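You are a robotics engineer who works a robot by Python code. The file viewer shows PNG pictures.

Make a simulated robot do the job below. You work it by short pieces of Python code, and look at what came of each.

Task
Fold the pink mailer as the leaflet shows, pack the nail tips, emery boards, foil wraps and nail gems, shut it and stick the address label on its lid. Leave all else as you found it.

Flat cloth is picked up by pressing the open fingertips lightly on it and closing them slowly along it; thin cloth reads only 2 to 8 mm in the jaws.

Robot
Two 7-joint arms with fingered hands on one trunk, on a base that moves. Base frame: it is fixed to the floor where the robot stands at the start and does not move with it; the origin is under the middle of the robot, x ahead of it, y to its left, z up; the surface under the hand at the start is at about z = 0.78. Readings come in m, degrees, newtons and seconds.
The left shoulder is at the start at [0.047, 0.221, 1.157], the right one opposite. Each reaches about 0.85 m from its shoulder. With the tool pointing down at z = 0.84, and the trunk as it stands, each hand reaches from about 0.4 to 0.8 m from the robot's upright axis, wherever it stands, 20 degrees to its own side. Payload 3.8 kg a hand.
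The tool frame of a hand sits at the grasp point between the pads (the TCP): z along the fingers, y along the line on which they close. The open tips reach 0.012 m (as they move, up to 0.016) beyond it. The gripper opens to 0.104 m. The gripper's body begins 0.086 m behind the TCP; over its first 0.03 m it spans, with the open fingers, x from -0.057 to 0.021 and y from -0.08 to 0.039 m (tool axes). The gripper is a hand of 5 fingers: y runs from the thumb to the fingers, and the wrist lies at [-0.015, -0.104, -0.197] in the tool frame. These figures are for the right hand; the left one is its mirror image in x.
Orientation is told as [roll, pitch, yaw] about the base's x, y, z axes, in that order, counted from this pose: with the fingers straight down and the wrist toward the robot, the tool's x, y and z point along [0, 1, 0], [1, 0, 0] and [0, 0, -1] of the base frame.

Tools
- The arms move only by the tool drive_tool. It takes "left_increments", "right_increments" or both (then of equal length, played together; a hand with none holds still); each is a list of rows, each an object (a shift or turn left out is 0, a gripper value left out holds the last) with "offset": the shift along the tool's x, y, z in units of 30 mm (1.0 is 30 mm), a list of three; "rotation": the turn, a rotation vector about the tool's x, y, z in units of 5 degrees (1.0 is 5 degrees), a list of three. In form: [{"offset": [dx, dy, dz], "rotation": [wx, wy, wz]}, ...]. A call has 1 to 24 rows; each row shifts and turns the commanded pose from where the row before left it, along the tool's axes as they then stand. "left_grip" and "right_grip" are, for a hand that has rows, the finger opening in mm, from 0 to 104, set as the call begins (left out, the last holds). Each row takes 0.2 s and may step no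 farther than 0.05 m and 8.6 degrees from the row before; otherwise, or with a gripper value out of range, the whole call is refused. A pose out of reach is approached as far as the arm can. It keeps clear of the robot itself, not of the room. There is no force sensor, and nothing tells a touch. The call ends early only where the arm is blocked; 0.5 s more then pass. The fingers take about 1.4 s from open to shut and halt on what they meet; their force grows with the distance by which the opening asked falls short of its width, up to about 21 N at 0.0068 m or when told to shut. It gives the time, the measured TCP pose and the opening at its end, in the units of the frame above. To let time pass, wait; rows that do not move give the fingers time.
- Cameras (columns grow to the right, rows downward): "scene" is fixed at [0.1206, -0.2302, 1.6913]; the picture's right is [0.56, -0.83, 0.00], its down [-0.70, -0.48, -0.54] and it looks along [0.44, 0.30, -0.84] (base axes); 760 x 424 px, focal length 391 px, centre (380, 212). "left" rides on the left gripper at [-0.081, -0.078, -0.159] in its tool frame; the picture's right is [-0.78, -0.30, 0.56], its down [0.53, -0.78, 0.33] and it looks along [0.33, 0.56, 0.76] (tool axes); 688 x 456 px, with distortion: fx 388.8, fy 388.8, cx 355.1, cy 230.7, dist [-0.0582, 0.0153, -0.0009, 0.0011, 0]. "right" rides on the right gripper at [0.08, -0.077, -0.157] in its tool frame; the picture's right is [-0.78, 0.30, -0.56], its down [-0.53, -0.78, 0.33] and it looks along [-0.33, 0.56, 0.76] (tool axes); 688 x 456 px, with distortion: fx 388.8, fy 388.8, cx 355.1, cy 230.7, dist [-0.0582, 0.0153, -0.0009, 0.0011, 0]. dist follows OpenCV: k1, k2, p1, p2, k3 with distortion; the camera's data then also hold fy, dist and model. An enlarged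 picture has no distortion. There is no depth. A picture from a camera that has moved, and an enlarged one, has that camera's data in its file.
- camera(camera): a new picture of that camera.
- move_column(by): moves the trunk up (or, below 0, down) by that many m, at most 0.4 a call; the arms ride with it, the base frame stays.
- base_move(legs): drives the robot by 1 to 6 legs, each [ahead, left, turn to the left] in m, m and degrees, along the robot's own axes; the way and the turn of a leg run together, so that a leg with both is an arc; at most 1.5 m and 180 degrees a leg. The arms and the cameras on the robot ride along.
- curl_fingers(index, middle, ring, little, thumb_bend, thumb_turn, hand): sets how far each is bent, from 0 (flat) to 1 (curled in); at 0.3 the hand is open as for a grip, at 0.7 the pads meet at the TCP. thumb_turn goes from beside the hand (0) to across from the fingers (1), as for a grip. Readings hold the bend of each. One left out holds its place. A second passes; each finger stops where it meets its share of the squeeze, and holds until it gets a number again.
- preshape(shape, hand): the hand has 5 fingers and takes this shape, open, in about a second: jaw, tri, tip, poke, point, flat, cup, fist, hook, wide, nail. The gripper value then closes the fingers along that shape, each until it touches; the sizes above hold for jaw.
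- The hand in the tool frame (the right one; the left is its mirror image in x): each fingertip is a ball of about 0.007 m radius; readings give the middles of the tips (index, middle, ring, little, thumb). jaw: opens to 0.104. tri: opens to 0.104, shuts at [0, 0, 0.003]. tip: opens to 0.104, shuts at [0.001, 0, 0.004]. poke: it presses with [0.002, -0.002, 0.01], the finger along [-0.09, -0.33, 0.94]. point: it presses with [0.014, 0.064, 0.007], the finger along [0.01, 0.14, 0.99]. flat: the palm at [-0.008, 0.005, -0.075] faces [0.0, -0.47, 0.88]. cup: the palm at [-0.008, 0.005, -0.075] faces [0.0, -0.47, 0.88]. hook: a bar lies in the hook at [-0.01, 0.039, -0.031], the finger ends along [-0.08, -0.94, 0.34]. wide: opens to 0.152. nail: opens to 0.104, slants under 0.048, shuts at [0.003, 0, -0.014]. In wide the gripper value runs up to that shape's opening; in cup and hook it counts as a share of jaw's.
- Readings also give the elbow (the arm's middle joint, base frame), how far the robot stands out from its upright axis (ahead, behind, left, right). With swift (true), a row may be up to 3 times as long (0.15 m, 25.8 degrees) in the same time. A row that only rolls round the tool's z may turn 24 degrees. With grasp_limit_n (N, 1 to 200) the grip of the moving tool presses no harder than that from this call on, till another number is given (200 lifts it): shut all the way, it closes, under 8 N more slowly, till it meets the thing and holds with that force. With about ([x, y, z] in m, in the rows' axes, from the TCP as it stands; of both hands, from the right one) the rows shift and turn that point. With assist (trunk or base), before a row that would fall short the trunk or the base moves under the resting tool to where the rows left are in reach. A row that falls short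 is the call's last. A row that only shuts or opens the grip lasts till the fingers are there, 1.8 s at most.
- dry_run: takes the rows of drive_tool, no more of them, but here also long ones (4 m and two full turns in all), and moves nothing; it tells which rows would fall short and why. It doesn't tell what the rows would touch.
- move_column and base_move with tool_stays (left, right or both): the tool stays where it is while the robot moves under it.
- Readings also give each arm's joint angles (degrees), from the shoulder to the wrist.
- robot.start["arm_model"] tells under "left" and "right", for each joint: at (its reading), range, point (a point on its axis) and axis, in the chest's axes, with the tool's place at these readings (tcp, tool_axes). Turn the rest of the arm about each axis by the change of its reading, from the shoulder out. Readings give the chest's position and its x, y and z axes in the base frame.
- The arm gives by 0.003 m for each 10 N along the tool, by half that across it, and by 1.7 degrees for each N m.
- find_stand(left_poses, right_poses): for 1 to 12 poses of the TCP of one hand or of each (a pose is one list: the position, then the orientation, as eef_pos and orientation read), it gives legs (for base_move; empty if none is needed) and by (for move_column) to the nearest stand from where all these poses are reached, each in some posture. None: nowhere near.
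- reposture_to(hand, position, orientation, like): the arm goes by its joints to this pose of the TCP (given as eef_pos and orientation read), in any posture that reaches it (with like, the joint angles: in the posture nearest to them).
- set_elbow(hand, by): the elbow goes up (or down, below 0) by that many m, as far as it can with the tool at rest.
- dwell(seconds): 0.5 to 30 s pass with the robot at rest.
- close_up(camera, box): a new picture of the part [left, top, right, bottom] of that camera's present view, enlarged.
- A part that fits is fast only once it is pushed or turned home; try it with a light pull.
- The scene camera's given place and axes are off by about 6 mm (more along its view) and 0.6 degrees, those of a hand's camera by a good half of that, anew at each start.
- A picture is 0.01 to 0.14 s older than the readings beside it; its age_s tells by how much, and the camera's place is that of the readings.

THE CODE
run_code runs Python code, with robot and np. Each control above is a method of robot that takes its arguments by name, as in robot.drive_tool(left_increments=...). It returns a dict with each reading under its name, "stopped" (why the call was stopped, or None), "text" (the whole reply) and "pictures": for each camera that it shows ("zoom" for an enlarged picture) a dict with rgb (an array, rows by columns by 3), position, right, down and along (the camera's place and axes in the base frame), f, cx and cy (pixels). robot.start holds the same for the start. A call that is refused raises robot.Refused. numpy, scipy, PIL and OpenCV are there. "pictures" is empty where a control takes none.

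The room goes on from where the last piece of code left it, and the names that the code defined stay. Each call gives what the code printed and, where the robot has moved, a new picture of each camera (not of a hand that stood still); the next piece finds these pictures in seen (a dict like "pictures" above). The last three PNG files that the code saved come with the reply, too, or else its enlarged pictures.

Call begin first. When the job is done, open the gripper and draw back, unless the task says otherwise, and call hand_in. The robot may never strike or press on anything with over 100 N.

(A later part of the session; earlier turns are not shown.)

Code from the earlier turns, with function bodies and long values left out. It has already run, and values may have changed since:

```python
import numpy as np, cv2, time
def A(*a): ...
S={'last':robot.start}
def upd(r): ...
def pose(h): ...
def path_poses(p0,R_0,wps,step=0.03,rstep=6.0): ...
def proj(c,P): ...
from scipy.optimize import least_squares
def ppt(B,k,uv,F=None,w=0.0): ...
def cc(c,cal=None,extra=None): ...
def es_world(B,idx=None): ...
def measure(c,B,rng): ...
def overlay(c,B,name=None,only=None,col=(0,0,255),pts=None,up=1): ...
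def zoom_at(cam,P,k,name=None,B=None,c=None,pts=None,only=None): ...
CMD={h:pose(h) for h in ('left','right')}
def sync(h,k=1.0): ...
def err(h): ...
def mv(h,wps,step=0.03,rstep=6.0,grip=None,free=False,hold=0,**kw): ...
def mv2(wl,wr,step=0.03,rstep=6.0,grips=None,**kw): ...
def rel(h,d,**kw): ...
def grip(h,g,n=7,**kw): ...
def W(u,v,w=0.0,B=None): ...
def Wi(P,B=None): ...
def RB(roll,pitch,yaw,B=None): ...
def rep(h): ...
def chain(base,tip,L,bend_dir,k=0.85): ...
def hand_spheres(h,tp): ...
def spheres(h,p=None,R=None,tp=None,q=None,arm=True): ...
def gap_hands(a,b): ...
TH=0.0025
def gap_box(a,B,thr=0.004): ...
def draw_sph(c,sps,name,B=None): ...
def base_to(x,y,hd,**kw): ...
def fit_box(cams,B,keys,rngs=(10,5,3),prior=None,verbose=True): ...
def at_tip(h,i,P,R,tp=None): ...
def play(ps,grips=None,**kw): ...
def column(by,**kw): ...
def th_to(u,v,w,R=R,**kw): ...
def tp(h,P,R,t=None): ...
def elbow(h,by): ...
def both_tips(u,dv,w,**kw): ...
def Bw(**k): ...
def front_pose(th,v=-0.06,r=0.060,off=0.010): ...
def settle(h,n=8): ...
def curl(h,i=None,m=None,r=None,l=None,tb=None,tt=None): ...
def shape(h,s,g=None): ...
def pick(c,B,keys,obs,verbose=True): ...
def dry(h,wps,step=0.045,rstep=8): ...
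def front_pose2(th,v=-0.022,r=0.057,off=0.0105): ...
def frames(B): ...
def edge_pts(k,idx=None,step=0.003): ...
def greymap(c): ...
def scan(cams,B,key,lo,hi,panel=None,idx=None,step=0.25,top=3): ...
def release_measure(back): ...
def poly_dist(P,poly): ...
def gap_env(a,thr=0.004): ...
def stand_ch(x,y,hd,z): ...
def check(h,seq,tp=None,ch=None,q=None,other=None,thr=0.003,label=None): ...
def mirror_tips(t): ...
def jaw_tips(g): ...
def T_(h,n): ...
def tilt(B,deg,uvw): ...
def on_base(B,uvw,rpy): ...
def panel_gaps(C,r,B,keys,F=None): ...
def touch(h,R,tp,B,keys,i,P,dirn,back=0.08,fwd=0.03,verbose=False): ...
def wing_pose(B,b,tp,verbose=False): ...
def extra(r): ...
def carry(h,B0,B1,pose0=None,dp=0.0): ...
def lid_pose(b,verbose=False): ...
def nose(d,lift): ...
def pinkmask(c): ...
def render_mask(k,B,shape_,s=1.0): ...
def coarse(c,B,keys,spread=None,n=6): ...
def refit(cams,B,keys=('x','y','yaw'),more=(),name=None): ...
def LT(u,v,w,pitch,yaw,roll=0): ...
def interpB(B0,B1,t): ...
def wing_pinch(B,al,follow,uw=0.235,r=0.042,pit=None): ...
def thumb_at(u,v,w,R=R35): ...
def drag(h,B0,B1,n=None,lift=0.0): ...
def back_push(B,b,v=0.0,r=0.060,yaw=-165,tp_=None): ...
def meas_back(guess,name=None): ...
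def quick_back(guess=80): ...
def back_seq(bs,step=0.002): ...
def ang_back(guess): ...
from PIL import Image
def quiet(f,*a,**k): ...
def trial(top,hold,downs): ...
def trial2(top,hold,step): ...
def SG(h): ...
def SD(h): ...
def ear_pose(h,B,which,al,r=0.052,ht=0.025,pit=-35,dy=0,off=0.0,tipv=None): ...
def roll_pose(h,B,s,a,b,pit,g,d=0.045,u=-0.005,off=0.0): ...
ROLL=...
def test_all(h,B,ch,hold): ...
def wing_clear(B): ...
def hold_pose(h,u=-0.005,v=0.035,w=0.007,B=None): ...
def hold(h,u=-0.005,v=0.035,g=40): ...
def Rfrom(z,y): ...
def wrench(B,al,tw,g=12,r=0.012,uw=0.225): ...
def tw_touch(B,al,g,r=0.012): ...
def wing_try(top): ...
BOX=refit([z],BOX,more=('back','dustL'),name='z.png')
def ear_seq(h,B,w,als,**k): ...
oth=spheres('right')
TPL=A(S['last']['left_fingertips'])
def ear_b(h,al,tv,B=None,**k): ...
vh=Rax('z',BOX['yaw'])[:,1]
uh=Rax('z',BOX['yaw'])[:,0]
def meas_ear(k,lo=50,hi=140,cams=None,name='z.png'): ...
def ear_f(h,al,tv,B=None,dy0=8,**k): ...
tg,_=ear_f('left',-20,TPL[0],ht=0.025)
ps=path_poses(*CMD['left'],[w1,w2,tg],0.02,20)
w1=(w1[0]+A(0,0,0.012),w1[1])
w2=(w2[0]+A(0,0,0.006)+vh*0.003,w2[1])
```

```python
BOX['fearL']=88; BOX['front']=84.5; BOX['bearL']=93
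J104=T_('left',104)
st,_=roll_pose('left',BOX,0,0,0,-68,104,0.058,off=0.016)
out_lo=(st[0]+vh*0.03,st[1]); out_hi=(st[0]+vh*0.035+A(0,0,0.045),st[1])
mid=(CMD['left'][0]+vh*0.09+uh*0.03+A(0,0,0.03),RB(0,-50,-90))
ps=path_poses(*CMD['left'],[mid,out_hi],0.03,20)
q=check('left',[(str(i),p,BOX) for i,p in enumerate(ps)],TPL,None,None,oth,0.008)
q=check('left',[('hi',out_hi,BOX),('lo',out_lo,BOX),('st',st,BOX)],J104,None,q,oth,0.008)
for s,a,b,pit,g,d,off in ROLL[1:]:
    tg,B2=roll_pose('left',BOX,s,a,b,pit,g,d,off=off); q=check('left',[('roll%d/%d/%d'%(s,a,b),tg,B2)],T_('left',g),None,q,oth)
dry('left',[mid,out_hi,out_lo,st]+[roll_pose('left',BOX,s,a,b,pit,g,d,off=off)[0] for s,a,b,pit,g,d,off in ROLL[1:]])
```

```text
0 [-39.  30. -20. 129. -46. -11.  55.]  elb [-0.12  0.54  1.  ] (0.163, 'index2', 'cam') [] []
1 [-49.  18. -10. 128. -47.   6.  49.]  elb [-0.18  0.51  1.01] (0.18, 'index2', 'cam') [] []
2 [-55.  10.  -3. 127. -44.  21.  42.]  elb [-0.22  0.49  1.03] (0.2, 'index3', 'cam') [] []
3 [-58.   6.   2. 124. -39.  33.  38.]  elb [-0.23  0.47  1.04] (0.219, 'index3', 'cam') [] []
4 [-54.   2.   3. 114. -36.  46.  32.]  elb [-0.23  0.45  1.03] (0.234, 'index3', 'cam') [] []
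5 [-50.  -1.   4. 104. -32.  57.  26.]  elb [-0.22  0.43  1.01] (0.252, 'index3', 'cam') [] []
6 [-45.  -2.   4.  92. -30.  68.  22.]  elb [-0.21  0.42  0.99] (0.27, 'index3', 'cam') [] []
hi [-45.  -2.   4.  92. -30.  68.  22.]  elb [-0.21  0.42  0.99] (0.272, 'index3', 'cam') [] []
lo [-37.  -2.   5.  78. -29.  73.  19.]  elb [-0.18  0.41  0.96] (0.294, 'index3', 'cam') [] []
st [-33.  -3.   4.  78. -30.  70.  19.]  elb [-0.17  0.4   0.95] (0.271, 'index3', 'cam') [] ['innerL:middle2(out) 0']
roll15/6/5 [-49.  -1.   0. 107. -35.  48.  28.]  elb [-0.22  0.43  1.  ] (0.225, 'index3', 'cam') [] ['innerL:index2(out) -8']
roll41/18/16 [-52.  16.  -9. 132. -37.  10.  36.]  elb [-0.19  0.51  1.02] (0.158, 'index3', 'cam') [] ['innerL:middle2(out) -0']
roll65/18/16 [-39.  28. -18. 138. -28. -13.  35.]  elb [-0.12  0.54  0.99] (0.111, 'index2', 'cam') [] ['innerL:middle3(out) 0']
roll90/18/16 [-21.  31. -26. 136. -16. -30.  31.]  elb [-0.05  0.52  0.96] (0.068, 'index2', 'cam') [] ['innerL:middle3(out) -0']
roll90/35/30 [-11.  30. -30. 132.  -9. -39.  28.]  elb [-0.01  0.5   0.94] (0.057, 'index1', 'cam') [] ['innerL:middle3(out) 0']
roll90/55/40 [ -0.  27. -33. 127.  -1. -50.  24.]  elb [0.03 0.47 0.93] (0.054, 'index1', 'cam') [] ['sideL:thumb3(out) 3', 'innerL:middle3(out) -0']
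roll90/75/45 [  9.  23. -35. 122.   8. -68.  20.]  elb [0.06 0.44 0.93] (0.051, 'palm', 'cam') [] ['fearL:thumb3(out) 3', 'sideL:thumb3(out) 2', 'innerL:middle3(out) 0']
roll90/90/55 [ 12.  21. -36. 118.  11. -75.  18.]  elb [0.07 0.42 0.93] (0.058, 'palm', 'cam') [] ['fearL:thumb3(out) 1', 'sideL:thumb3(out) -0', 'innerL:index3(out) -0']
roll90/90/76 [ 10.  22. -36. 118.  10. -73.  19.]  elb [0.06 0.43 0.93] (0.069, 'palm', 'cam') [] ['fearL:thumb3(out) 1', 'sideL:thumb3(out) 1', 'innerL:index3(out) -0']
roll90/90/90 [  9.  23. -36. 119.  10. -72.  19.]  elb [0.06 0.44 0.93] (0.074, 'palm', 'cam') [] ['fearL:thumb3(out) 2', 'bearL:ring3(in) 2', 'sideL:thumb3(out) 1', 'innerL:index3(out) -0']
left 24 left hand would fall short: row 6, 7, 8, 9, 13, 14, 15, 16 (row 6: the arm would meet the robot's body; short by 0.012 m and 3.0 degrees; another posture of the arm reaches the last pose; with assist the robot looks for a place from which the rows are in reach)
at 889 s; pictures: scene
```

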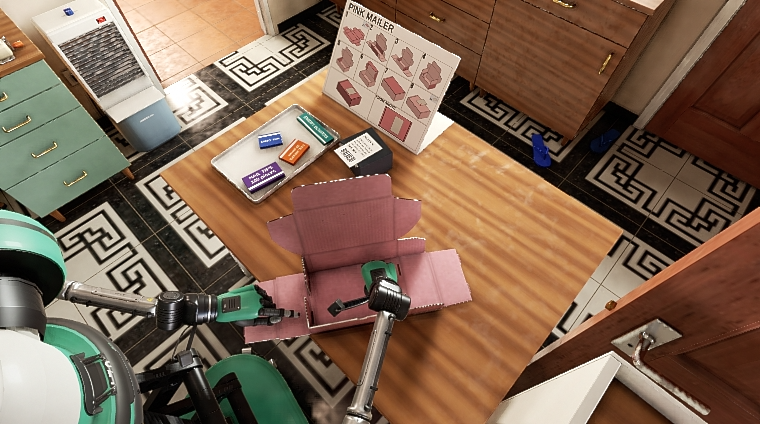

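```python
def roll_pose(h,B,s,a,b,pit,g,d=0.045,u=-0.005,off=0.0,dy=0):
    sg=SG(h); X=SD(h); B2=dict(B); B2['side'+X]=s; B2['spine'+X]=a; B2['inner'+X]=b
    P=ppt(B2,'inner'+X,[(u,sg*(0.199+d))],w=-TH-0.007-off)[0]
    return at_tip(h,1,P,RB(0,pit,sg*(-90+dy),B),T_(h,g)[1]),B2
RAISE=[(0,0,0,-72,104,0.052,0.02,-25),(8,4,3,-68,104,0.05,0.006,-25),(22,10,9,-60,104,0.047,0,-23),(41,14,12,-50,104,0.045,0,-18),(65,16,14,-43,104,0.045,0,-10),(90,18,16,-36,104,0.045,0,-3)]
def rp(h,row,B=None,u=0.0): 
    s,a,b,pit,g,d,off,dy=row; return roll_pose(h,B or BOX,s,a,b,pit,g,d,u,off,dy)
st,_=rp('left',RAISE[0])
out_lo=(st[0]+vh*0.04,st[1]); out_hi=(st[0]+vh*0.045+A(0,0,0.05),st[1])
mid=(CMD['left'][0]+vh*0.09+uh*0.06+A(0,0,0.035),RB(0,-48,-105))
ps=path_poses(*CMD['left'],[mid,out_hi],0.025,20)
q=check('left',[(str(i),p,BOX) for i,p in enumerate(ps)],TPL,None,None,oth,0.012)
q=check('left',[('hi',out_hi,BOX),('lo',out_lo,BOX)]+[(str(r[:3]),)+rp('left',r) for r in RAISE],J104,None,q,oth,0.008)
dry('left',[mid,out_hi,out_lo]+[rp('left',r)[0] for r in RAISE])
```

```text
0 [-35.  38. -22. 129. -41. -14.  57.]  elb [-0.08  0.56  1.  ] (0.162, 'index2', 'cam') [] []
1 [-43.  34. -13. 128. -42.  -1.  56.]  elb [-0.11  0.56  1.02] (0.175, 'index2', 'cam') [] []
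2 [-48.  31.  -5. 127. -41.  12.  53.]  elb [-0.14  0.56  1.03] (0.192, 'index2', 'cam') [] []
3 [-51.  29.   1. 125. -38.  24.  51.]  elb [-0.15  0.56  1.04] (0.21, 'index3', 'cam') [] []
4 [-53.  28.   6. 122. -34.  34.  49.]  elb [-0.16  0.56  1.04] (0.227, 'index3', 'cam') [] []
5 [-49.  25.   4. 114. -32.  46.  44.]  elb [-0.16  0.54  1.02] (0.239, 'index3', 'cam') [] []
6 [-44.  22.   2. 104. -30.  57.  40.]  elb [-0.15  0.53  1.  ] (0.253, 'index3', 'cam') [] []
7 [-39.  20.  -0.  94. -29.  68.  36.]  elb [-0.14  0.51  0.98] (0.267, 'index3', 'cam') [] []
8 [-33.  19.  -3.  83. -28.  79.  33.]  elb [-0.12  0.5   0.96] (0.283, 'index3', 'cam') [] []
hi [-33.  19.  -3.  83. -28.  79.  33.]  elb [-0.12  0.5   0.96] (0.28, 'middle3', 'cam') [] []
lo [-23.  16.  -5.  66. -30.  85.  29.]  elb [-0.09  0.47  0.94] (0.304, 'middle3', 'cam') [] []
(0, 0, 0) [-19.  15.  -6.  65. -31.  82.  30.]  elb [-0.07  0.46  0.93] (0.265, 'ring3', 'index3') [] ['innerL:middle2(out) 3']
(8, 4, 3) [-29.  18.  -4.  84. -32.  71.  36.]  elb [-0.1   0.49  0.95] (0.25, 'middle3', 'cam') [] ['innerL:middle2(out) -7']
(22, 10, 9) [-39.  23.  -2. 105. -35.  53.  44.]  elb [-0.13  0.52  0.99] (0.213, 'middle3', 'cam') [] ['innerL:middle2(out) -7']
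(41, 14, 12) [-44.  30.  -3. 124. -39.  28.  52.]  elb [-0.13  0.55  1.01] (0.171, 'index3', 'cam') [] ['innerL:ring3(out) -4']
(65, 16, 14) [-37.  41. -14. 134. -35.  -2.  55.]  elb [-0.07  0.58  1.01] (0.119, 'index3', 'cam') [] ['innerL:ring3(out) -1']
(90, 18, 16) [-16.  42. -29. 135. -21. -27.  45.]  elb [-0.01  0.55  0.98] (0.073, 'index2', 'cam') [] ['innerL:middle3(out) -0']
left 20 every row is in reach
at 889 s; pictures: scene
```

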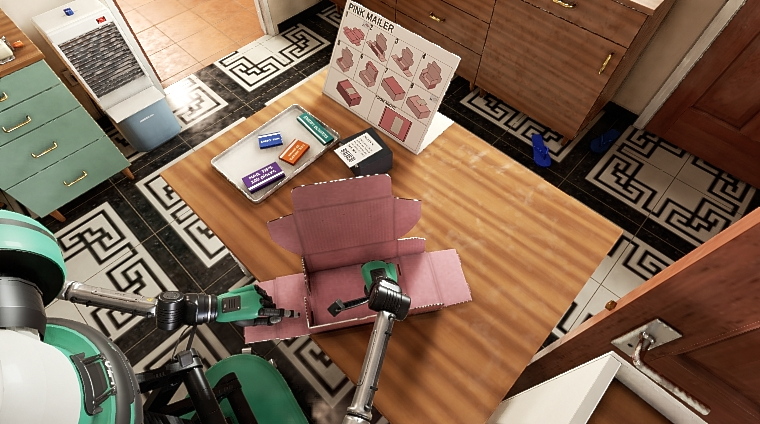

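```python
mv('left',[mid,out_hi],step=0.025,free=True)
shape('left','jaw',104); print(A(S['last']['left_fingertips'])-J104)
mv('left',[out_lo,st],step=0.012,free=True)
z=zoom_at('scene',W(0,0.17,0.03),3,'z0.png',BOX)
mv('left',[rp('left',r)[0] for r in RAISE[1:4]],step=0.007,rstep=3); rep('left')
z=zoom_at('scene',W(0,0.15,0.05),3,'z.png',rp('left',RAISE[3])[1])
```

```text
[[-0.0005 -0.0004  0.    ]
 [-0.0006  0.0003  0.0001]
 [ 0.0003  0.0002  0.    ]
 [-0.0006 -0.0024  0.0009]
 [ 0.0002 -0.0015 -0.0017]]
left err mm [-3.2 -0.2  0.3] deg [-0.4 -0.1  0.1] bend [0.31, 0.3, 0.3, 0.32, 0.3, 0.97] J [-45.0, 24.9, -0.5, 123.8, -47.3, 31.4, 58.3] elb [-0.1448, 0.539, 1.0106]
at 902 s; pictures: scene, left, z0.png, z.png
```

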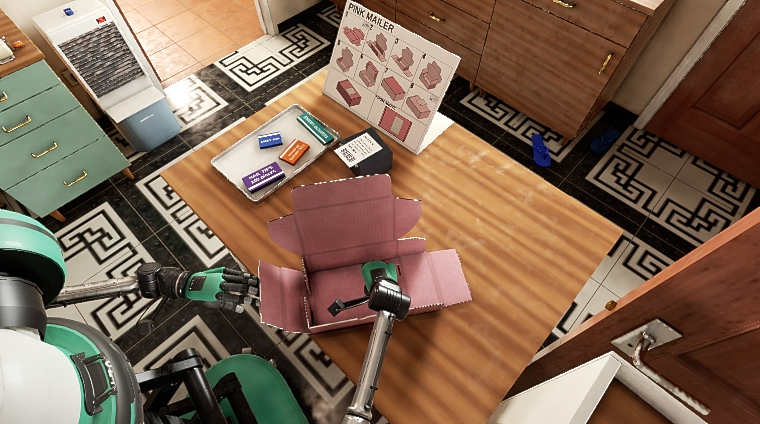

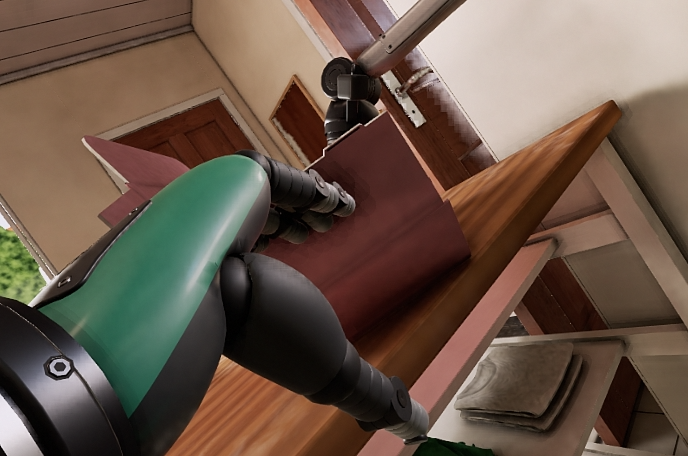

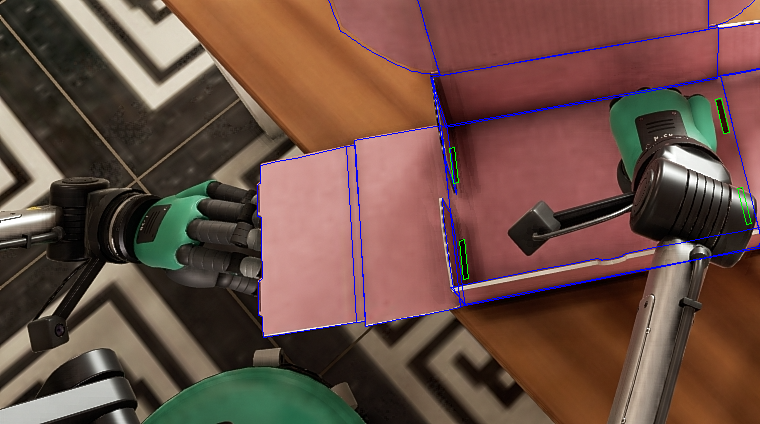

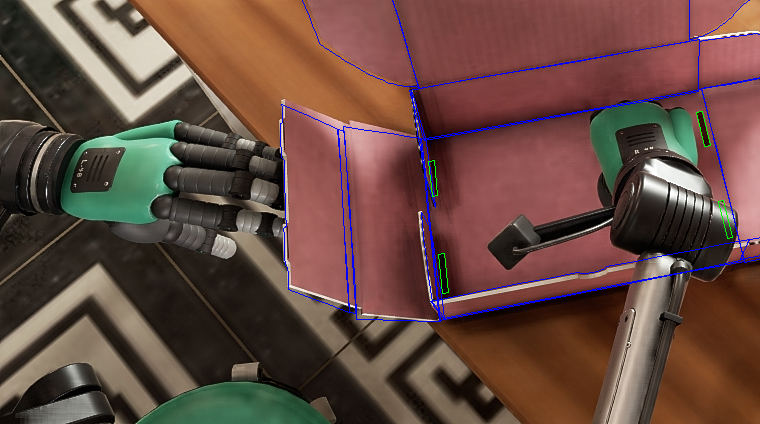

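```python
mv('left',[rp('left',r)[0] for r in RAISE[4:6]],step=0.007,rstep=3); rep('left')
z=zoom_at('scene',W(0,0.10,0.06),4,'z.png',rp('left',RAISE[5])[1]); Image.fromarray(z['rgb']).save('z0.png')
```

```text
left err mm [-1.2 -0.4  0.3] deg [-0.1 -0.2  0.2] bend [0.31, 0.31, 0.3, 0.31, 0.3, 0.97] J [-8.2, 50.6, -37.9, 135.2, -31.1, -31.8, 62.5] elb [0.0359, 0.5701, 0.9995]
at 905 s; pictures: scene, left, z.png, z0.png
```

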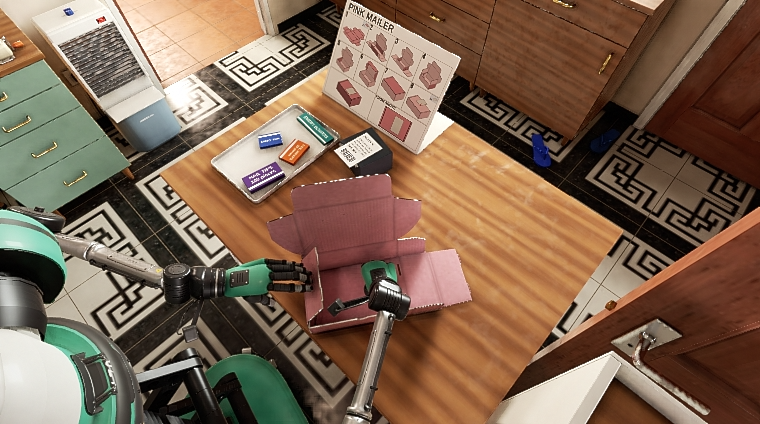

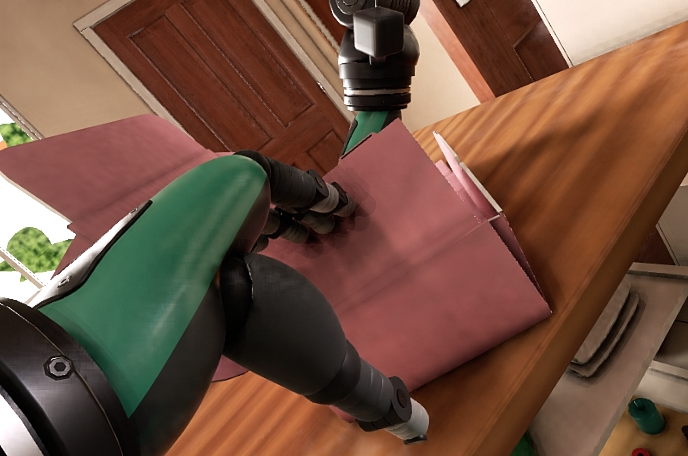

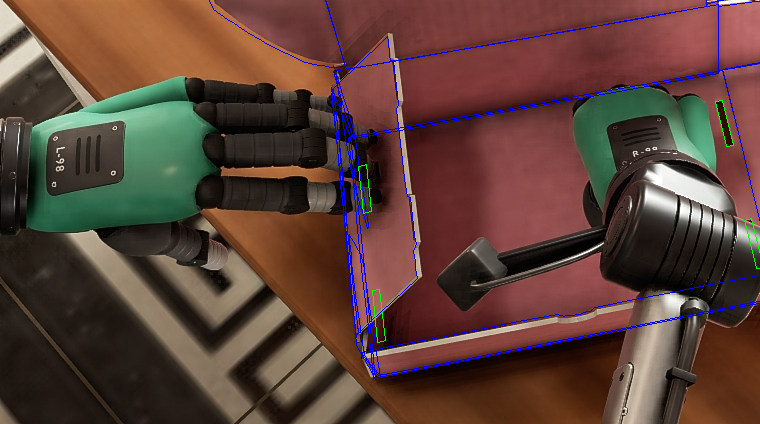

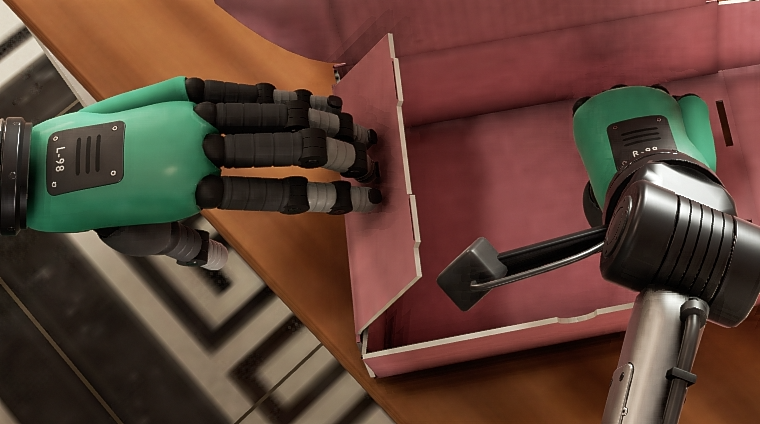

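```python
def run_rows(h,r0,r1,n,B=None,u=0.0,**kw):
    for t in np.linspace(0,1,n+1)[1:]:
        r=tuple(A(r0)*(1-t)+A(r1)*t); mv(h,rp(h,r,B,u)[0],step=0.005,rstep=2.5,grip=float(r[4]),**kw)
def tips_box(h,B=None):
    B=B or BOX; p,R=pose(h); Rb,t=frames(B)['base']; return ((A(S['last'][h+'_fingertips'])@R.T+p-t)@Rb).round(4)
OVER=[RAISE[5],(90,35,30,-31,88,0.048,0,0),(90,55,40,-23,60,0.052,0,0),(90,72,48,-10,54,0.053,0,0),(90,85,60,0,40,0.054,0,0),(90,90,76,0,23,0.055,0,0),(90,90,90,0,9,0.055,0,0)]
run_rows('left',OVER[0],OVER[1],3); run_rows('left',OVER[1],OVER[2],4); rep('left'); print(tips_box('left'))
z=zoom_at('scene',W(0,0.10,0.06),4,'z.png',rp('left',OVER[2])[1]); Image.fromarray(z['rgb']).save('z0.png')
zl=zoom_at('left',W(-0.07,0.11,0.06),2.5,'zl.png')
```

```text
left err mm [0.1 0.4 0.9] deg [ 0.   0.  -0.1] bend [0.47, 0.47, 0.47, 0.47, 0.48, 1.0] J [13.5, 41.9, -47.9, 127.1, -5.4, -49.5, 46.3] elb [0.0986, 0.5094, 0.9714]
[[-0.0169  0.0619  0.0799]
 [ 0.0009  0.0618  0.0795]
 [ 0.017   0.0625  0.0833]
 [ 0.0318  0.0667  0.0954]
 [-0.0103  0.1311  0.0512]]
at 912 s; pictures: scene, left, z.png, z0.png, zl.png
```

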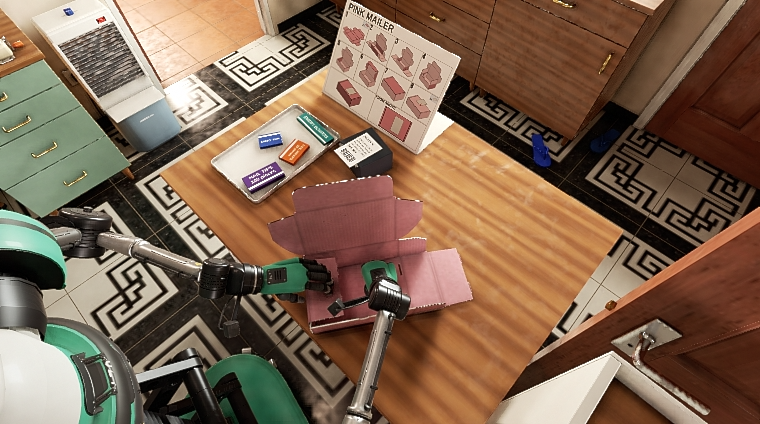

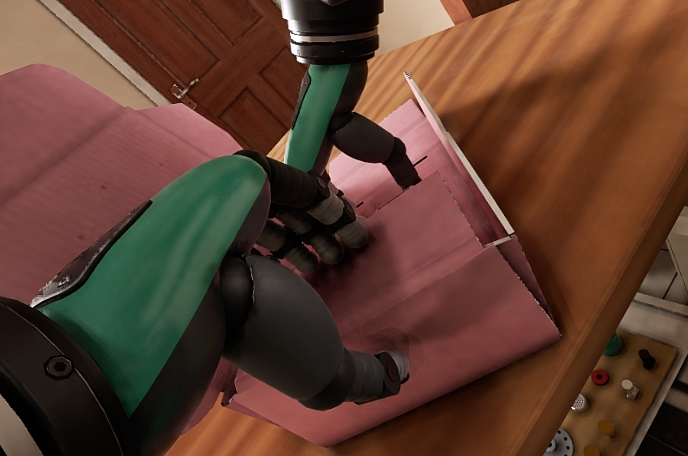

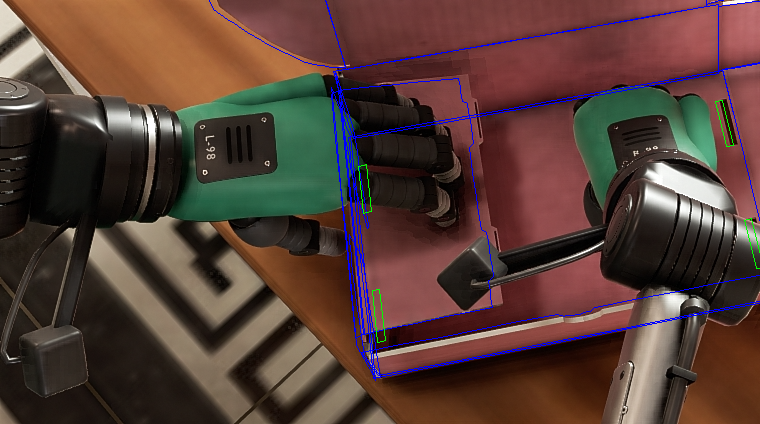

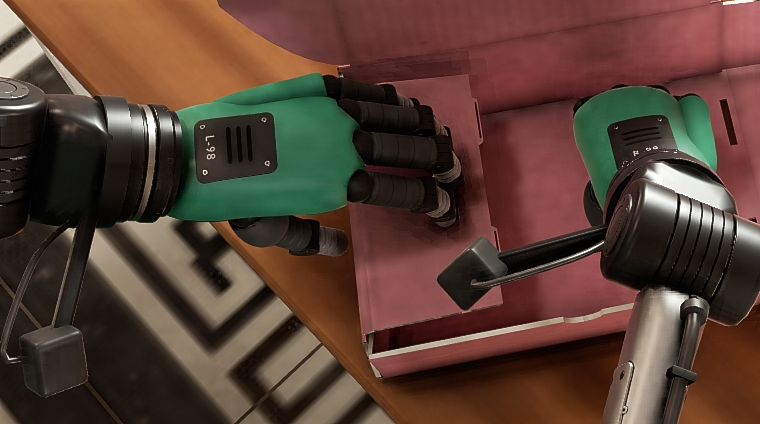

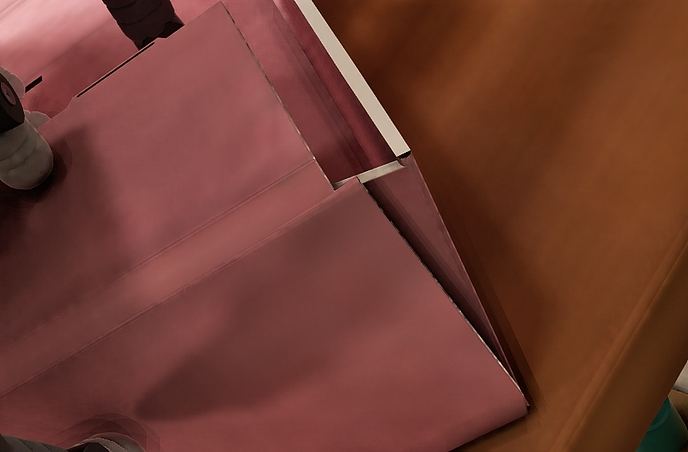

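```python
B2=rp('left',OVER[2])[1]
zs=zoom_at('scene',W(0,-0.05,0.05),2.2)
B3=refit([zs],B2,more=('back',),name='z.png')
obs=[('sideL',(-0.077,0.192),(358,178),zl),('sideL',(-0.077,0.12),(528,406),zl),('spineL',(-0.073,0.192),(334,189),zl),('spineL',(-0.073,0.199),(315,159),zl),('innerL',(-0.07,0.269),(222,2),zl),('front',(-0.148,0.117),(405,158),zl),
     ('innerL',(-0.07,0.269),(502,304),z),('innerL',(0.07,0.269),(468,75),z),('spineL',(-0.073,0.199),(372,331),z)]
B4=pick(zl,B3,['sideL','spineL','innerL','front'],obs)
overlay(zl,B4,'zl.png');
```

```text
{'x': 0.376, 'y': -0.0021, 'yaw': 45.7889, 'back': 78.6504} n 63 med 0.51
{'sideL': 91.8938, 'spineL': 49.0577, 'innerL': 43.3069, 'front': 81.3948} res [-5.7 -1.1 -4.5 -5.9  0.2  5.8 -3.8  0.2 -3.1  2.  -2.3 -4.9 -0.2  0.6 -1.1  0.7  2.6  0.6]
at 912 s; pictures: z.png, zl.png
```

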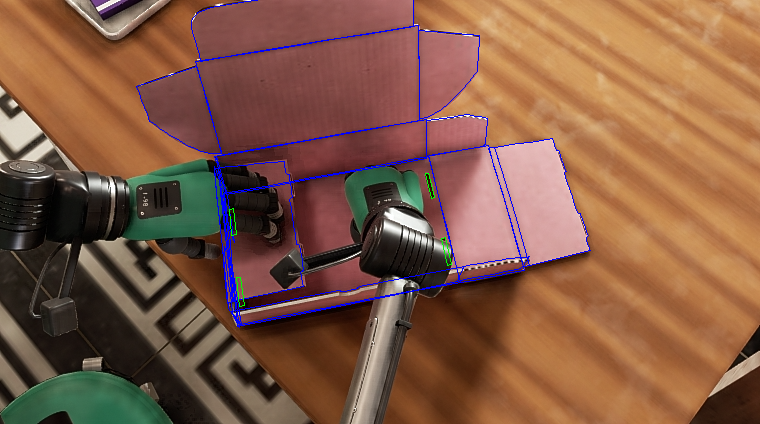

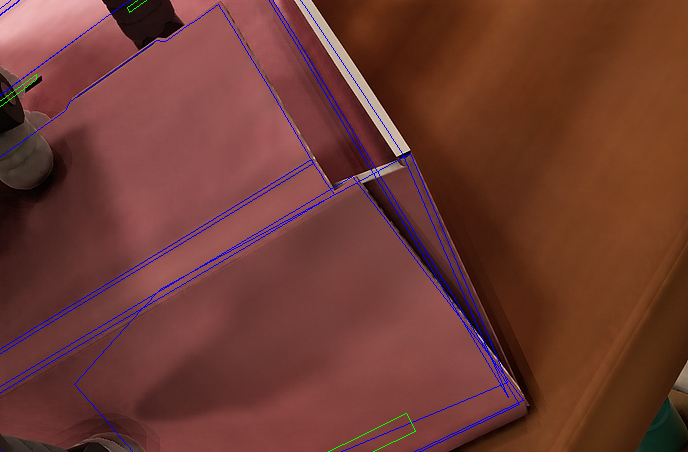

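```python
for k in ('x','y','yaw','back'): BOX[k]=B3[k]
BOX['front']=82
OVER=[RAISE[5],(90,35,30,-31,88,0.048,0,0),(90,50,44,-23,60,0.052,0,0),(90,64,56,-10,53,0.053,0,0),(90,77,68,0,39,0.054,0,0),(90,85,80,0,23,0.055,0,0),(90,90,90,0,9,0.055,0,0)]
run_rows('left',OVER[2],OVER[3],3); run_rows('left',OVER[3],OVER[4],3); rep('left'); print(tips_box('left'),S['last']['left_opening'] if 'left_opening' in S['last'] else '')
z=zoom_at('scene',W(0,0.10,0.06),4,'z.png')
zl=zoom_at('left',W(-0.07,0.11,0.06),2.5,'zl.png'); zr=zoom_at('right',W(0,0.10,0.03),2,'zr.png')
```

```text
left err mm [ 0.2 -1.5  6. ] deg [-0.6 -0.6  0.1] bend [0.53, 0.52, 0.55, 0.57, 0.53, 1.0] J [28.2, 35.0, -51.7, 118.1, 19.0, -70.7, 35.9] elb [0.1472, 0.4611, 0.975]
[[-0.0169  0.0718  0.039 ]
 [-0.0002  0.0717  0.0401]
 [ 0.016   0.074   0.0431]
 [ 0.0312  0.0744  0.0563]
 [-0.0119  0.1285  0.041 ]] 0.0438
at 917 s; pictures: scene, right, left, z.png, zl.png, zr.png
```

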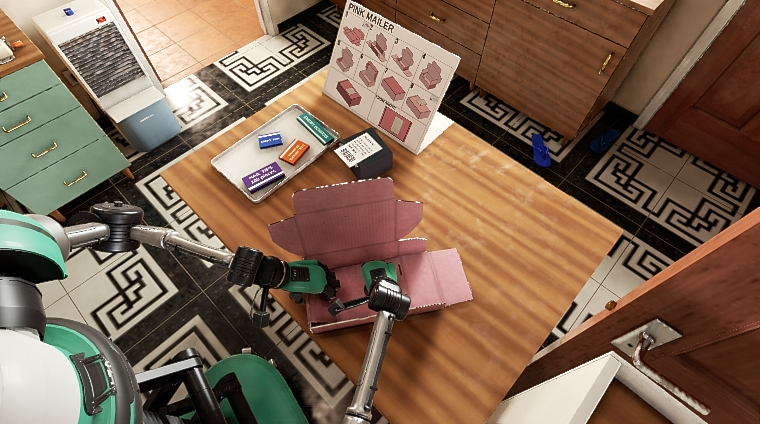

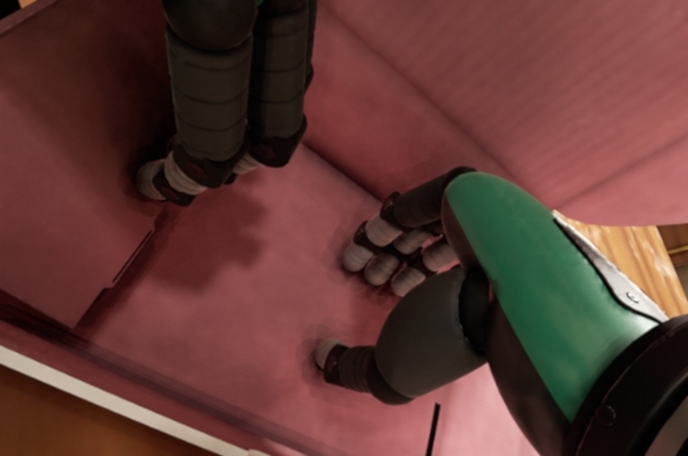

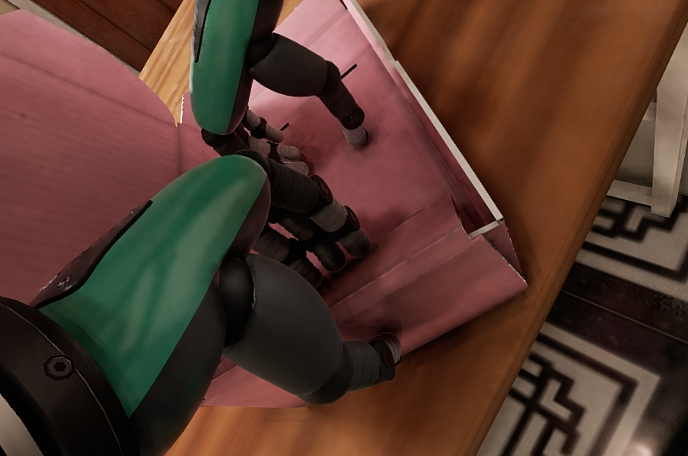

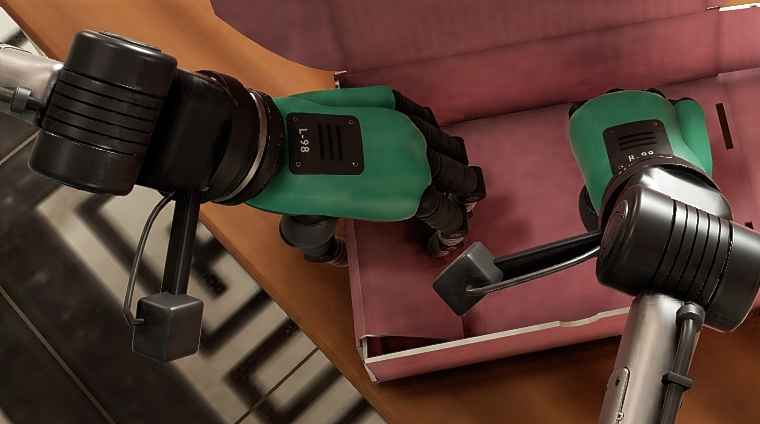

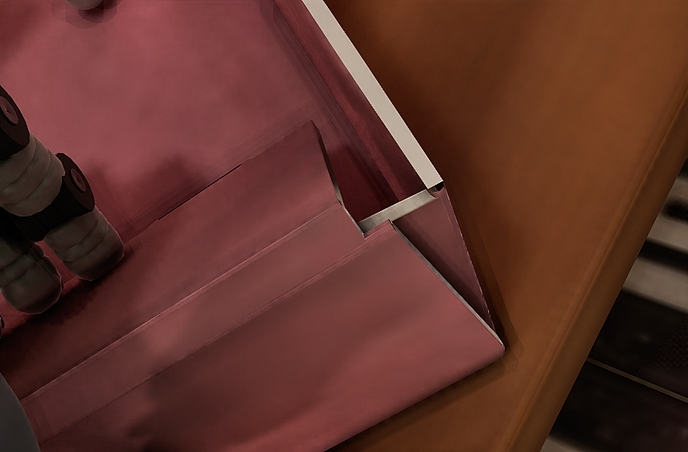

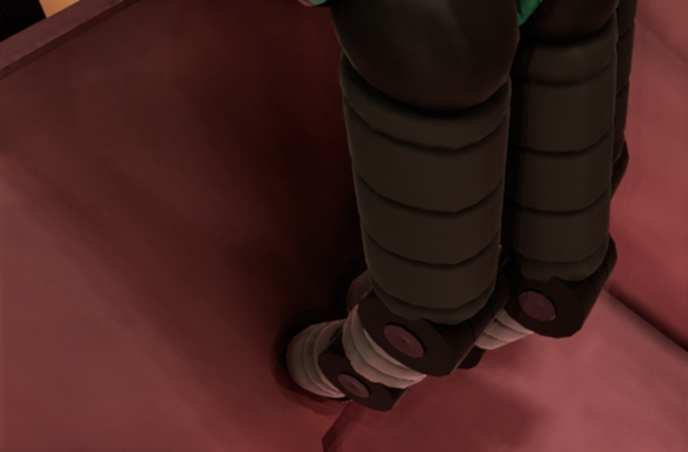

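```python
zs=zoom_at('scene',W(0,-0.05,0.05),2.2)
B2=rp('left',OVER[4])[1]
B3=refit([zs],B2,more=('back',),name='z.png')
def pickw(B,keys,obs):
    B=dict(B); x0=A([B[k] for k in keys])
    def res(x):
        B2=dict(B); B2.update(zip(keys,x)); F=frames(B2)
        return np.concatenate([proj(cc(o[3]),ppt(B2,o[0],[o[1]],F,w=o[4]))[0]-A(o[2]) for o in obs]+[(x-x0)*A([500 if k in 'xyz' else 1e-2 for k in keys])])
    s=least_squares(res,x0,x_scale='jac'); B.update(zip(keys,map(float,s.x))); print({k:round(B[k],4) for k in keys},s.fun[:-len(keys)].round(1)); return B
obs=[('sideL',(-0.077,0.192),(391,219),zl,-TH/2),('sideL',(-0.077,0.12),(504,349),zl,-TH/2),('spineL',(-0.073,0.192),(363,237),zl,-TH),('spineL',(-0.073,0.199),(343,204),zl,-TH),('innerL',(-0.07,0.269),(313,120),zl,-TH),('front',(-0.148,0.117),(437,188),zl,-TH/2)]
B4=pickw(B3,['sideL','spineL','innerL','front','x','y','z'],obs)
overlay(zl,B4,'zl.png',only=['sideL','spineL','innerL','fearL','front'])
z6=zoom_at('scene',W(0.075,0.117,0.07),8,'z6.png')
```

```text
{'x': 0.377, 'y': -0.0012, 'yaw': 45.5256, 'back': 80.3194} n 56 med 0.36
{'sideL': 91.2651, 'spineL': 98.8264, 'innerL': 35.823, 'front': 82.6069, 'x': 0.3757, 'y': -0.0031, 'z': 0.7812} [-1.5  5.3  1.  -0.2 -1.  -2.2  1.1 -2.3  1.  -0.7 -0.1 -0.3]
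at 917 s; pictures: z.png, zl.png, z6.png
```

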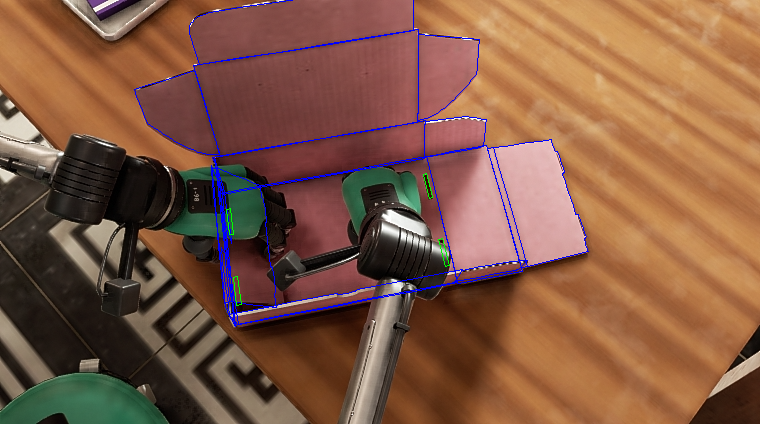

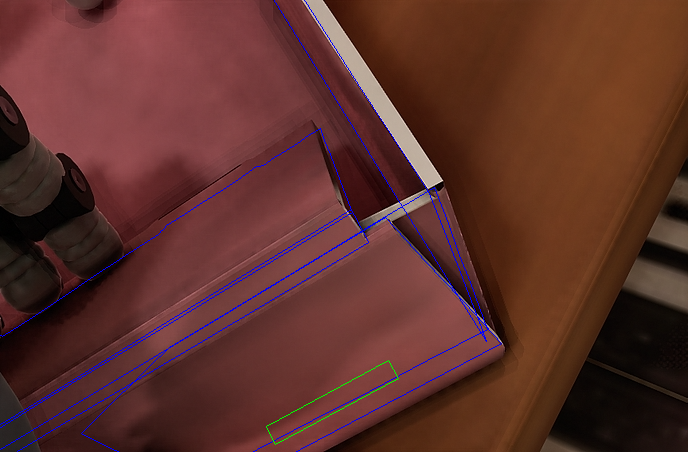

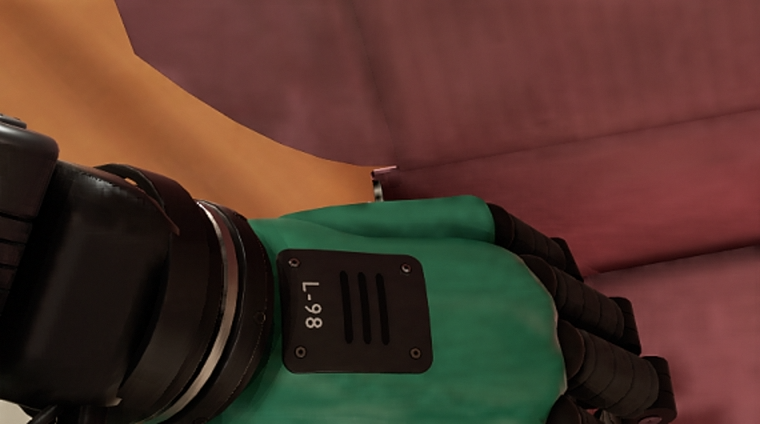

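```python
upd(robot.dwell(seconds=1.0)); rep('left'); rep('right'); print(tips_box('left',B3),S['last']['left_opening'])
zl2=zoom_at('left',W(-0.072,0.115,0.068),6,'zl.png'); zr=zoom_at('right',W(-0.05,0.08,0.03),2.5,'zr.png')
```

```text
left err mm [ 0.2 -1.5  6. ] deg [-0.6 -0.6  0.1] bend [0.53, 0.52, 0.55, 0.57, 0.53, 1.0] J [28.2, 35.0, -51.7, 118.2, 19.0, -70.7, 35.9] elb [0.1472, 0.4611, 0.975]
right err mm [ 1.1 -0.3  4.6] deg [ 0.4 -0.3  0.2] bend [0.55, 0.54, 0.54, 0.55, 0.55, 1.0] J [51.9, 19.6, -56.7, 70.1, 66.4, -56.4, -32.8] elb [0.0162, -0.2009, 1.022]
[[-0.0186  0.0718  0.039 ]
 [-0.0019  0.0717  0.0401]
 [ 0.0143  0.0741  0.0431]
 [ 0.0295  0.0746  0.0563]
 [-0.0138  0.1285  0.041 ]] 0.0438
at 918 s; pictures: scene, zl.png, zr.png
```

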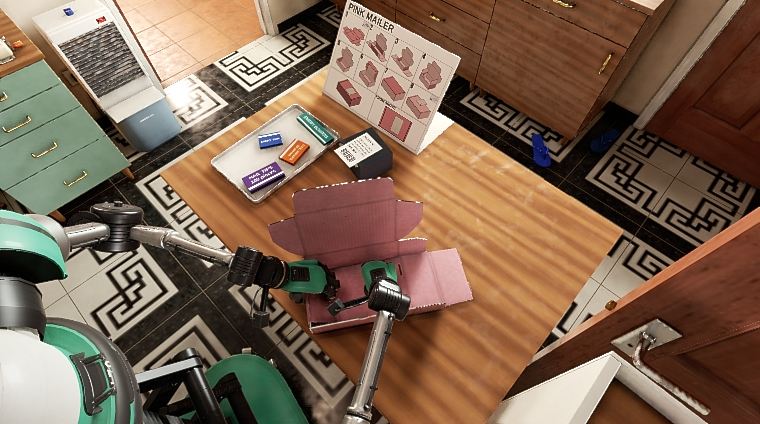

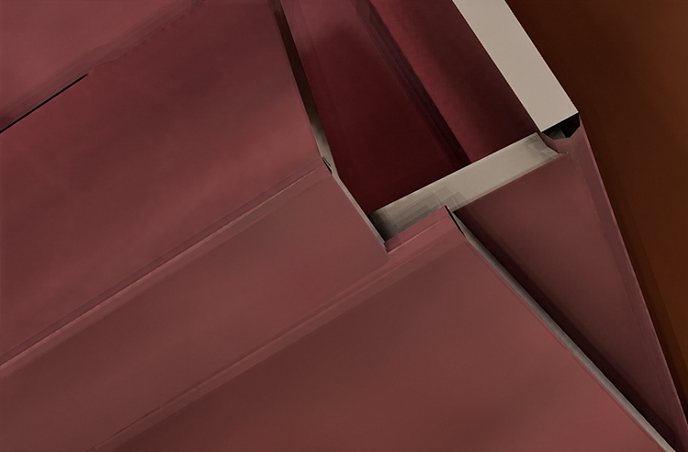

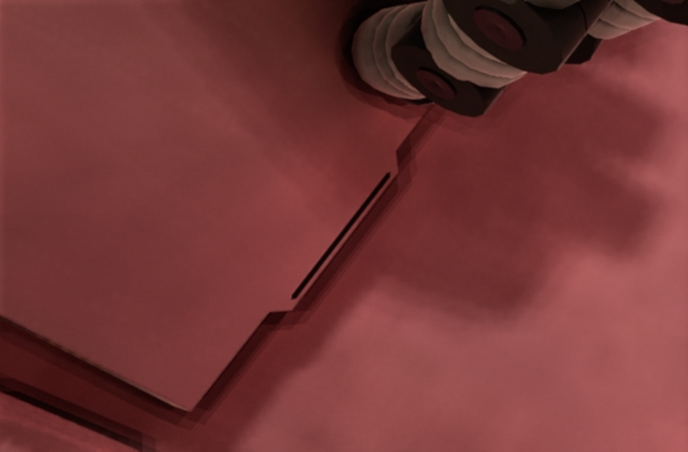

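```python
for k in ('x','y','yaw','back'): BOX[k]=B3[k]
MIDR=tuple(A(OVER[2])*0.45+A(OVER[3])*0.55)
run_rows('left',OVER[4],OVER[3],2); rep('left'); print(S['last']['left_opening'])
run_rows('left',OVER[3],MIDR,1); upd(robot.dwell(seconds=0.5)); rep('left'); print(tips_box('left'),S['last']['left_opening'])
BL=rp('left',MIDR)[1]
def front_hold(h,g,pit=22,v=0.02,w=0.004,uf=-0.04):
    return at_tip(h,1,W(uf,SG(h)*v,w),RB(0,pit,0),T_(h,g)[1])
othL=spheres('left')
for g in (60,40,33):
    tg=front_hold('right',g); q=check('right',[(str(g),tg,dict(BL,front=90))],T_('right',g),None,None,othL,0.01); print(Wi(tg[0]+tg[1]@T_('right',g)[4]).round(4))
def tuck_hook(B,back,lid,tuck,pit=-30,g=80,v=0.0,dep=0.02,off=0.0):
    B2=dict(B,back=back,lid=lid,tuck=tuck); P=ppt(B2,'tuck',[(0.362-dep,v)],w=-TH-0.007-off)[0]
    return at_tip('right',1,P,RB(0,pit,0,B),T_('right',g)[1]),B2
for pit in (-15,-30):
  for a in ((78,0,0),(84,4,2),(91,10,4)):
    tg,B2=tuck_hook(BL,*a,pit=pit,v=-0.03); check('right',[(str(a),tg,B2)],T_('right',80),None,None,othL,0.005); print(gap_box(othL,B2,0.01))
```

```text
left err mm [-0.3 -0.6  1.5] deg [-0.1 -0.4  0.1] bend [0.49, 0.5, 0.52, 0.53, 0.5, 1.0] J [23.1, 38.6, -50.7, 122.5, 10.5, -61.8, 39.2] elb [0.1276, 0.4833, 0.9805]
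0.0526
left err mm [-0.4 -1.   0.8] deg [ 0.2 -0.1  0.1] bend [0.49, 0.49, 0.51, 0.52, 0.5, 1.0] J [19.6, 40.3, -49.8, 124.5, 4.5, -56.5, 41.9] elb [0.1181, 0.4955, 0.9771]
[[-0.0175  0.0613  0.0671]
 [-0.0012  0.0614  0.0677]
 [ 0.0154  0.0639  0.0694]
 [ 0.0315  0.0668  0.0825]
 [-0.0111  0.1282  0.0496]] 0.0538
60 [ 57.  22. -64.  77.  59. -76. -19.]  elb [ 0.02 -0.21  1.04] (0.035, 'palm', 'middle2') ['table:middle3 -0'] ['base:middle3(in) -3', 'front:thumb1(out) 7']
[-0.1076 -0.0093  0.0323]
40 [ 57.  20. -64.  75.  59. -76. -19.]  elb [ 0.03 -0.21  1.04] (0.033, 'palm', 'middle2') ['table:index3 -0'] ['base:index3(in) -3', 'front:thumb1(out) -4']
[-0.0893 -0.0094  0.0247]
33 [ 58.  20. -64.  74.  59. -76. -19.]  elb [ 0.03 -0.2   1.04] (0.033, 'palm', 'middle2') ['table:index3 -1'] ['base:index3(in) -3', 'front:thumb2(out) -7']
[-0.083  -0.0094  0.022 ]
(78, 0, 0) [ 67.  13. -49.  77.  70. -63. -19.]  elb [ 0.07 -0.19  1.09] (0.128, 'thumb3', 'ring1') [] ['tuck:little3(in) -7']
['fearL:thumb3(out) -0', 'sideL:thumb3(out) -1', 'innerL:index3(out) 1']
(84, 4, 2) [ 65.  20. -47.  86.  72. -66. -18.]  elb [ 0.05 -0.22  1.08] (0.125, 'thumb3', 'middle1') [] ['tuck:little3(out) -5']
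['fearL:thumb3(out) -0', 'sideL:thumb3(out) -1', 'innerL:index3(out) 1']
(91, 10, 4) [ 60.  29. -44.  95.  75. -67. -18.]  elb [ 0.01 -0.25  1.07] (0.127, 'thumb3', 'index1') [] ['tuck:middle3(out) -0']
['fearL:thumb3(out) -0', 'sideL:thumb3(out) -1', 'innerL:index3(out) 1']
(78, 0, 0) [ 56.  16. -44.  83.  74. -49. -28.]  elb [ 0.04 -0.19  1.04] (0.115, 'thumb2', 'ring1') [] ['tuck:ring3(out) -6']
['fearL:thumb3(out) -0', 'sideL:thumb3(out) -1', 'innerL:index3(out) 1']
(84, 4, 2) [ 53.  23. -42.  91.  76. -51. -27.]  elb [ 0.01 -0.22  1.04] (0.11, 'thumb3', 'middle1') [] ['tuck:little3(in) -6']
['fearL:thumb3(out) -0', 'sideL:thumb3(out) -1', 'innerL:index3(out) 1']
(91, 10, 4) [ 48.  31. -38.  99.  80. -52. -28.]  elb [-0.03 -0.25  1.03] (0.111, 'thumb3', 'index1') [] ['tuck:little3(out) -5']
['fearL:thumb3(out) -0', 'sideL:thumb3(out) -1', 'innerL:index3(out) 1']
at 922 s; pictures: scene, left
```

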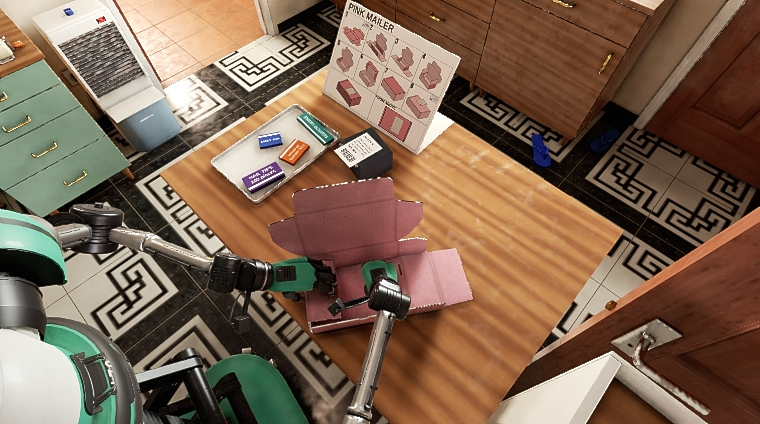

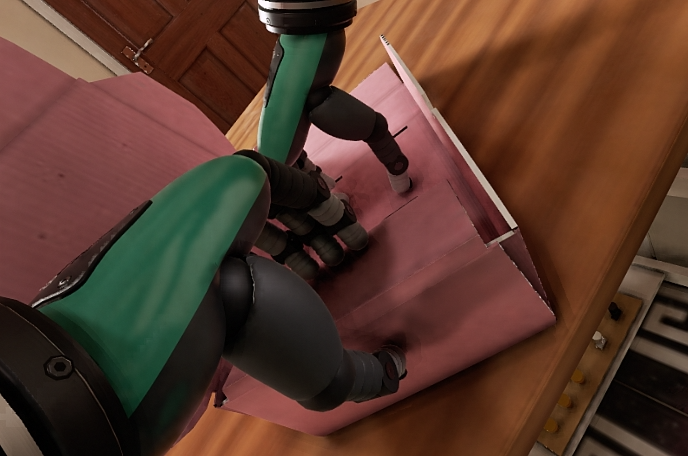

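```python
def front_ang(cam='left'):
    z=zoom_at(cam,W(-0.08,0.07,0.07),3); a=quiet(scan,[z],BOX,'front',72,100); return a
print('front',front_ang())
rel('right',(0,0,0.02),step=0.005); sync('right')
tg=front_hold('right',70,v=0.04,w=0.014)
ps=[(CMD['right'][0]+A(0,0,0.075),CMD['right'][1]),(tg[0]+A(0,0,0.09),tg[1])]
check('right',[(str(i),p,BL) for i,p in enumerate(path_poses(*CMD['right'],ps+[tg],0.04,20))],T_('right',70),None,None,othL,0.005)
mv('right',ps[0],step=0.02); mv('right',ps[1],step=0.02,grip=70); mv('right',tg,step=0.012,free=True)
mv('right',front_hold('right',70,v=0.04,w=0.005),step=0.003); rep('right'); print('front',front_ang())
for g in (62,55,50,46):
    mv('right',front_hold('right',g,v=0.04,w=0.005),step=0.002,grip=g,hold=1); print(g,'front',front_ang(),S['last']['right_opening'])
zl=zoom_at('left',W(-0.07,0.11,0.06),2.5,'zl.png')
```

```text
front 80.25
0 [ 55.  22. -56.  77.  66. -62. -27.]  elb [ 0.02 -0.21  1.03] (0.06, 'thumb1', 'index1') [] []
1 [ 58.  23. -54.  80.  67. -66. -24.]  elb [ 0.03 -0.22  1.04] (0.068, 'index3', 'middle2') [] []
2 [ 62.  24. -57.  81.  66. -77. -20.]  elb [ 0.03 -0.23  1.06] (0.059, 'index3', 'middle1') [] []
3 [ 66.  24. -60.  82.  65. -87. -17.]  elb [ 0.04 -0.23  1.08] (0.06, 'index2', 'middle1') [] []
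4 [ 63.  24. -61.  80.  64. -84. -19.]  elb [ 0.04 -0.23  1.07] (0.057, 'index1', 'middle1') [] []
5 [ 61.  23. -62.  78.  62. -80. -20.]  elb [ 0.03 -0.22  1.06] (0.058, 'index1', 'middle1') [] []
6 [ 59.  22. -64.  75.  61. -77. -21.]  elb [ 0.03 -0.22  1.05] (0.055, 'palm', 'middle2') [] []
right err mm [-1.8  0.5  2.8] deg [ 0.2 -0.4 -0.1] bend [0.44, 0.43, 0.43, 0.43, 0.43, 0.99] J [58.8, 22.6, -63.7, 74.9, 60.8, -76.0, -21.5] elb [0.0292, -0.2168, 1.0452]
front 80.25
62 front 83.25 0.0599
55 front 83.75 0.0539
50 front 87.0 0.0492
46 front 87.75 0.0459
at 933 s; pictures: scene, right, zl.png
```

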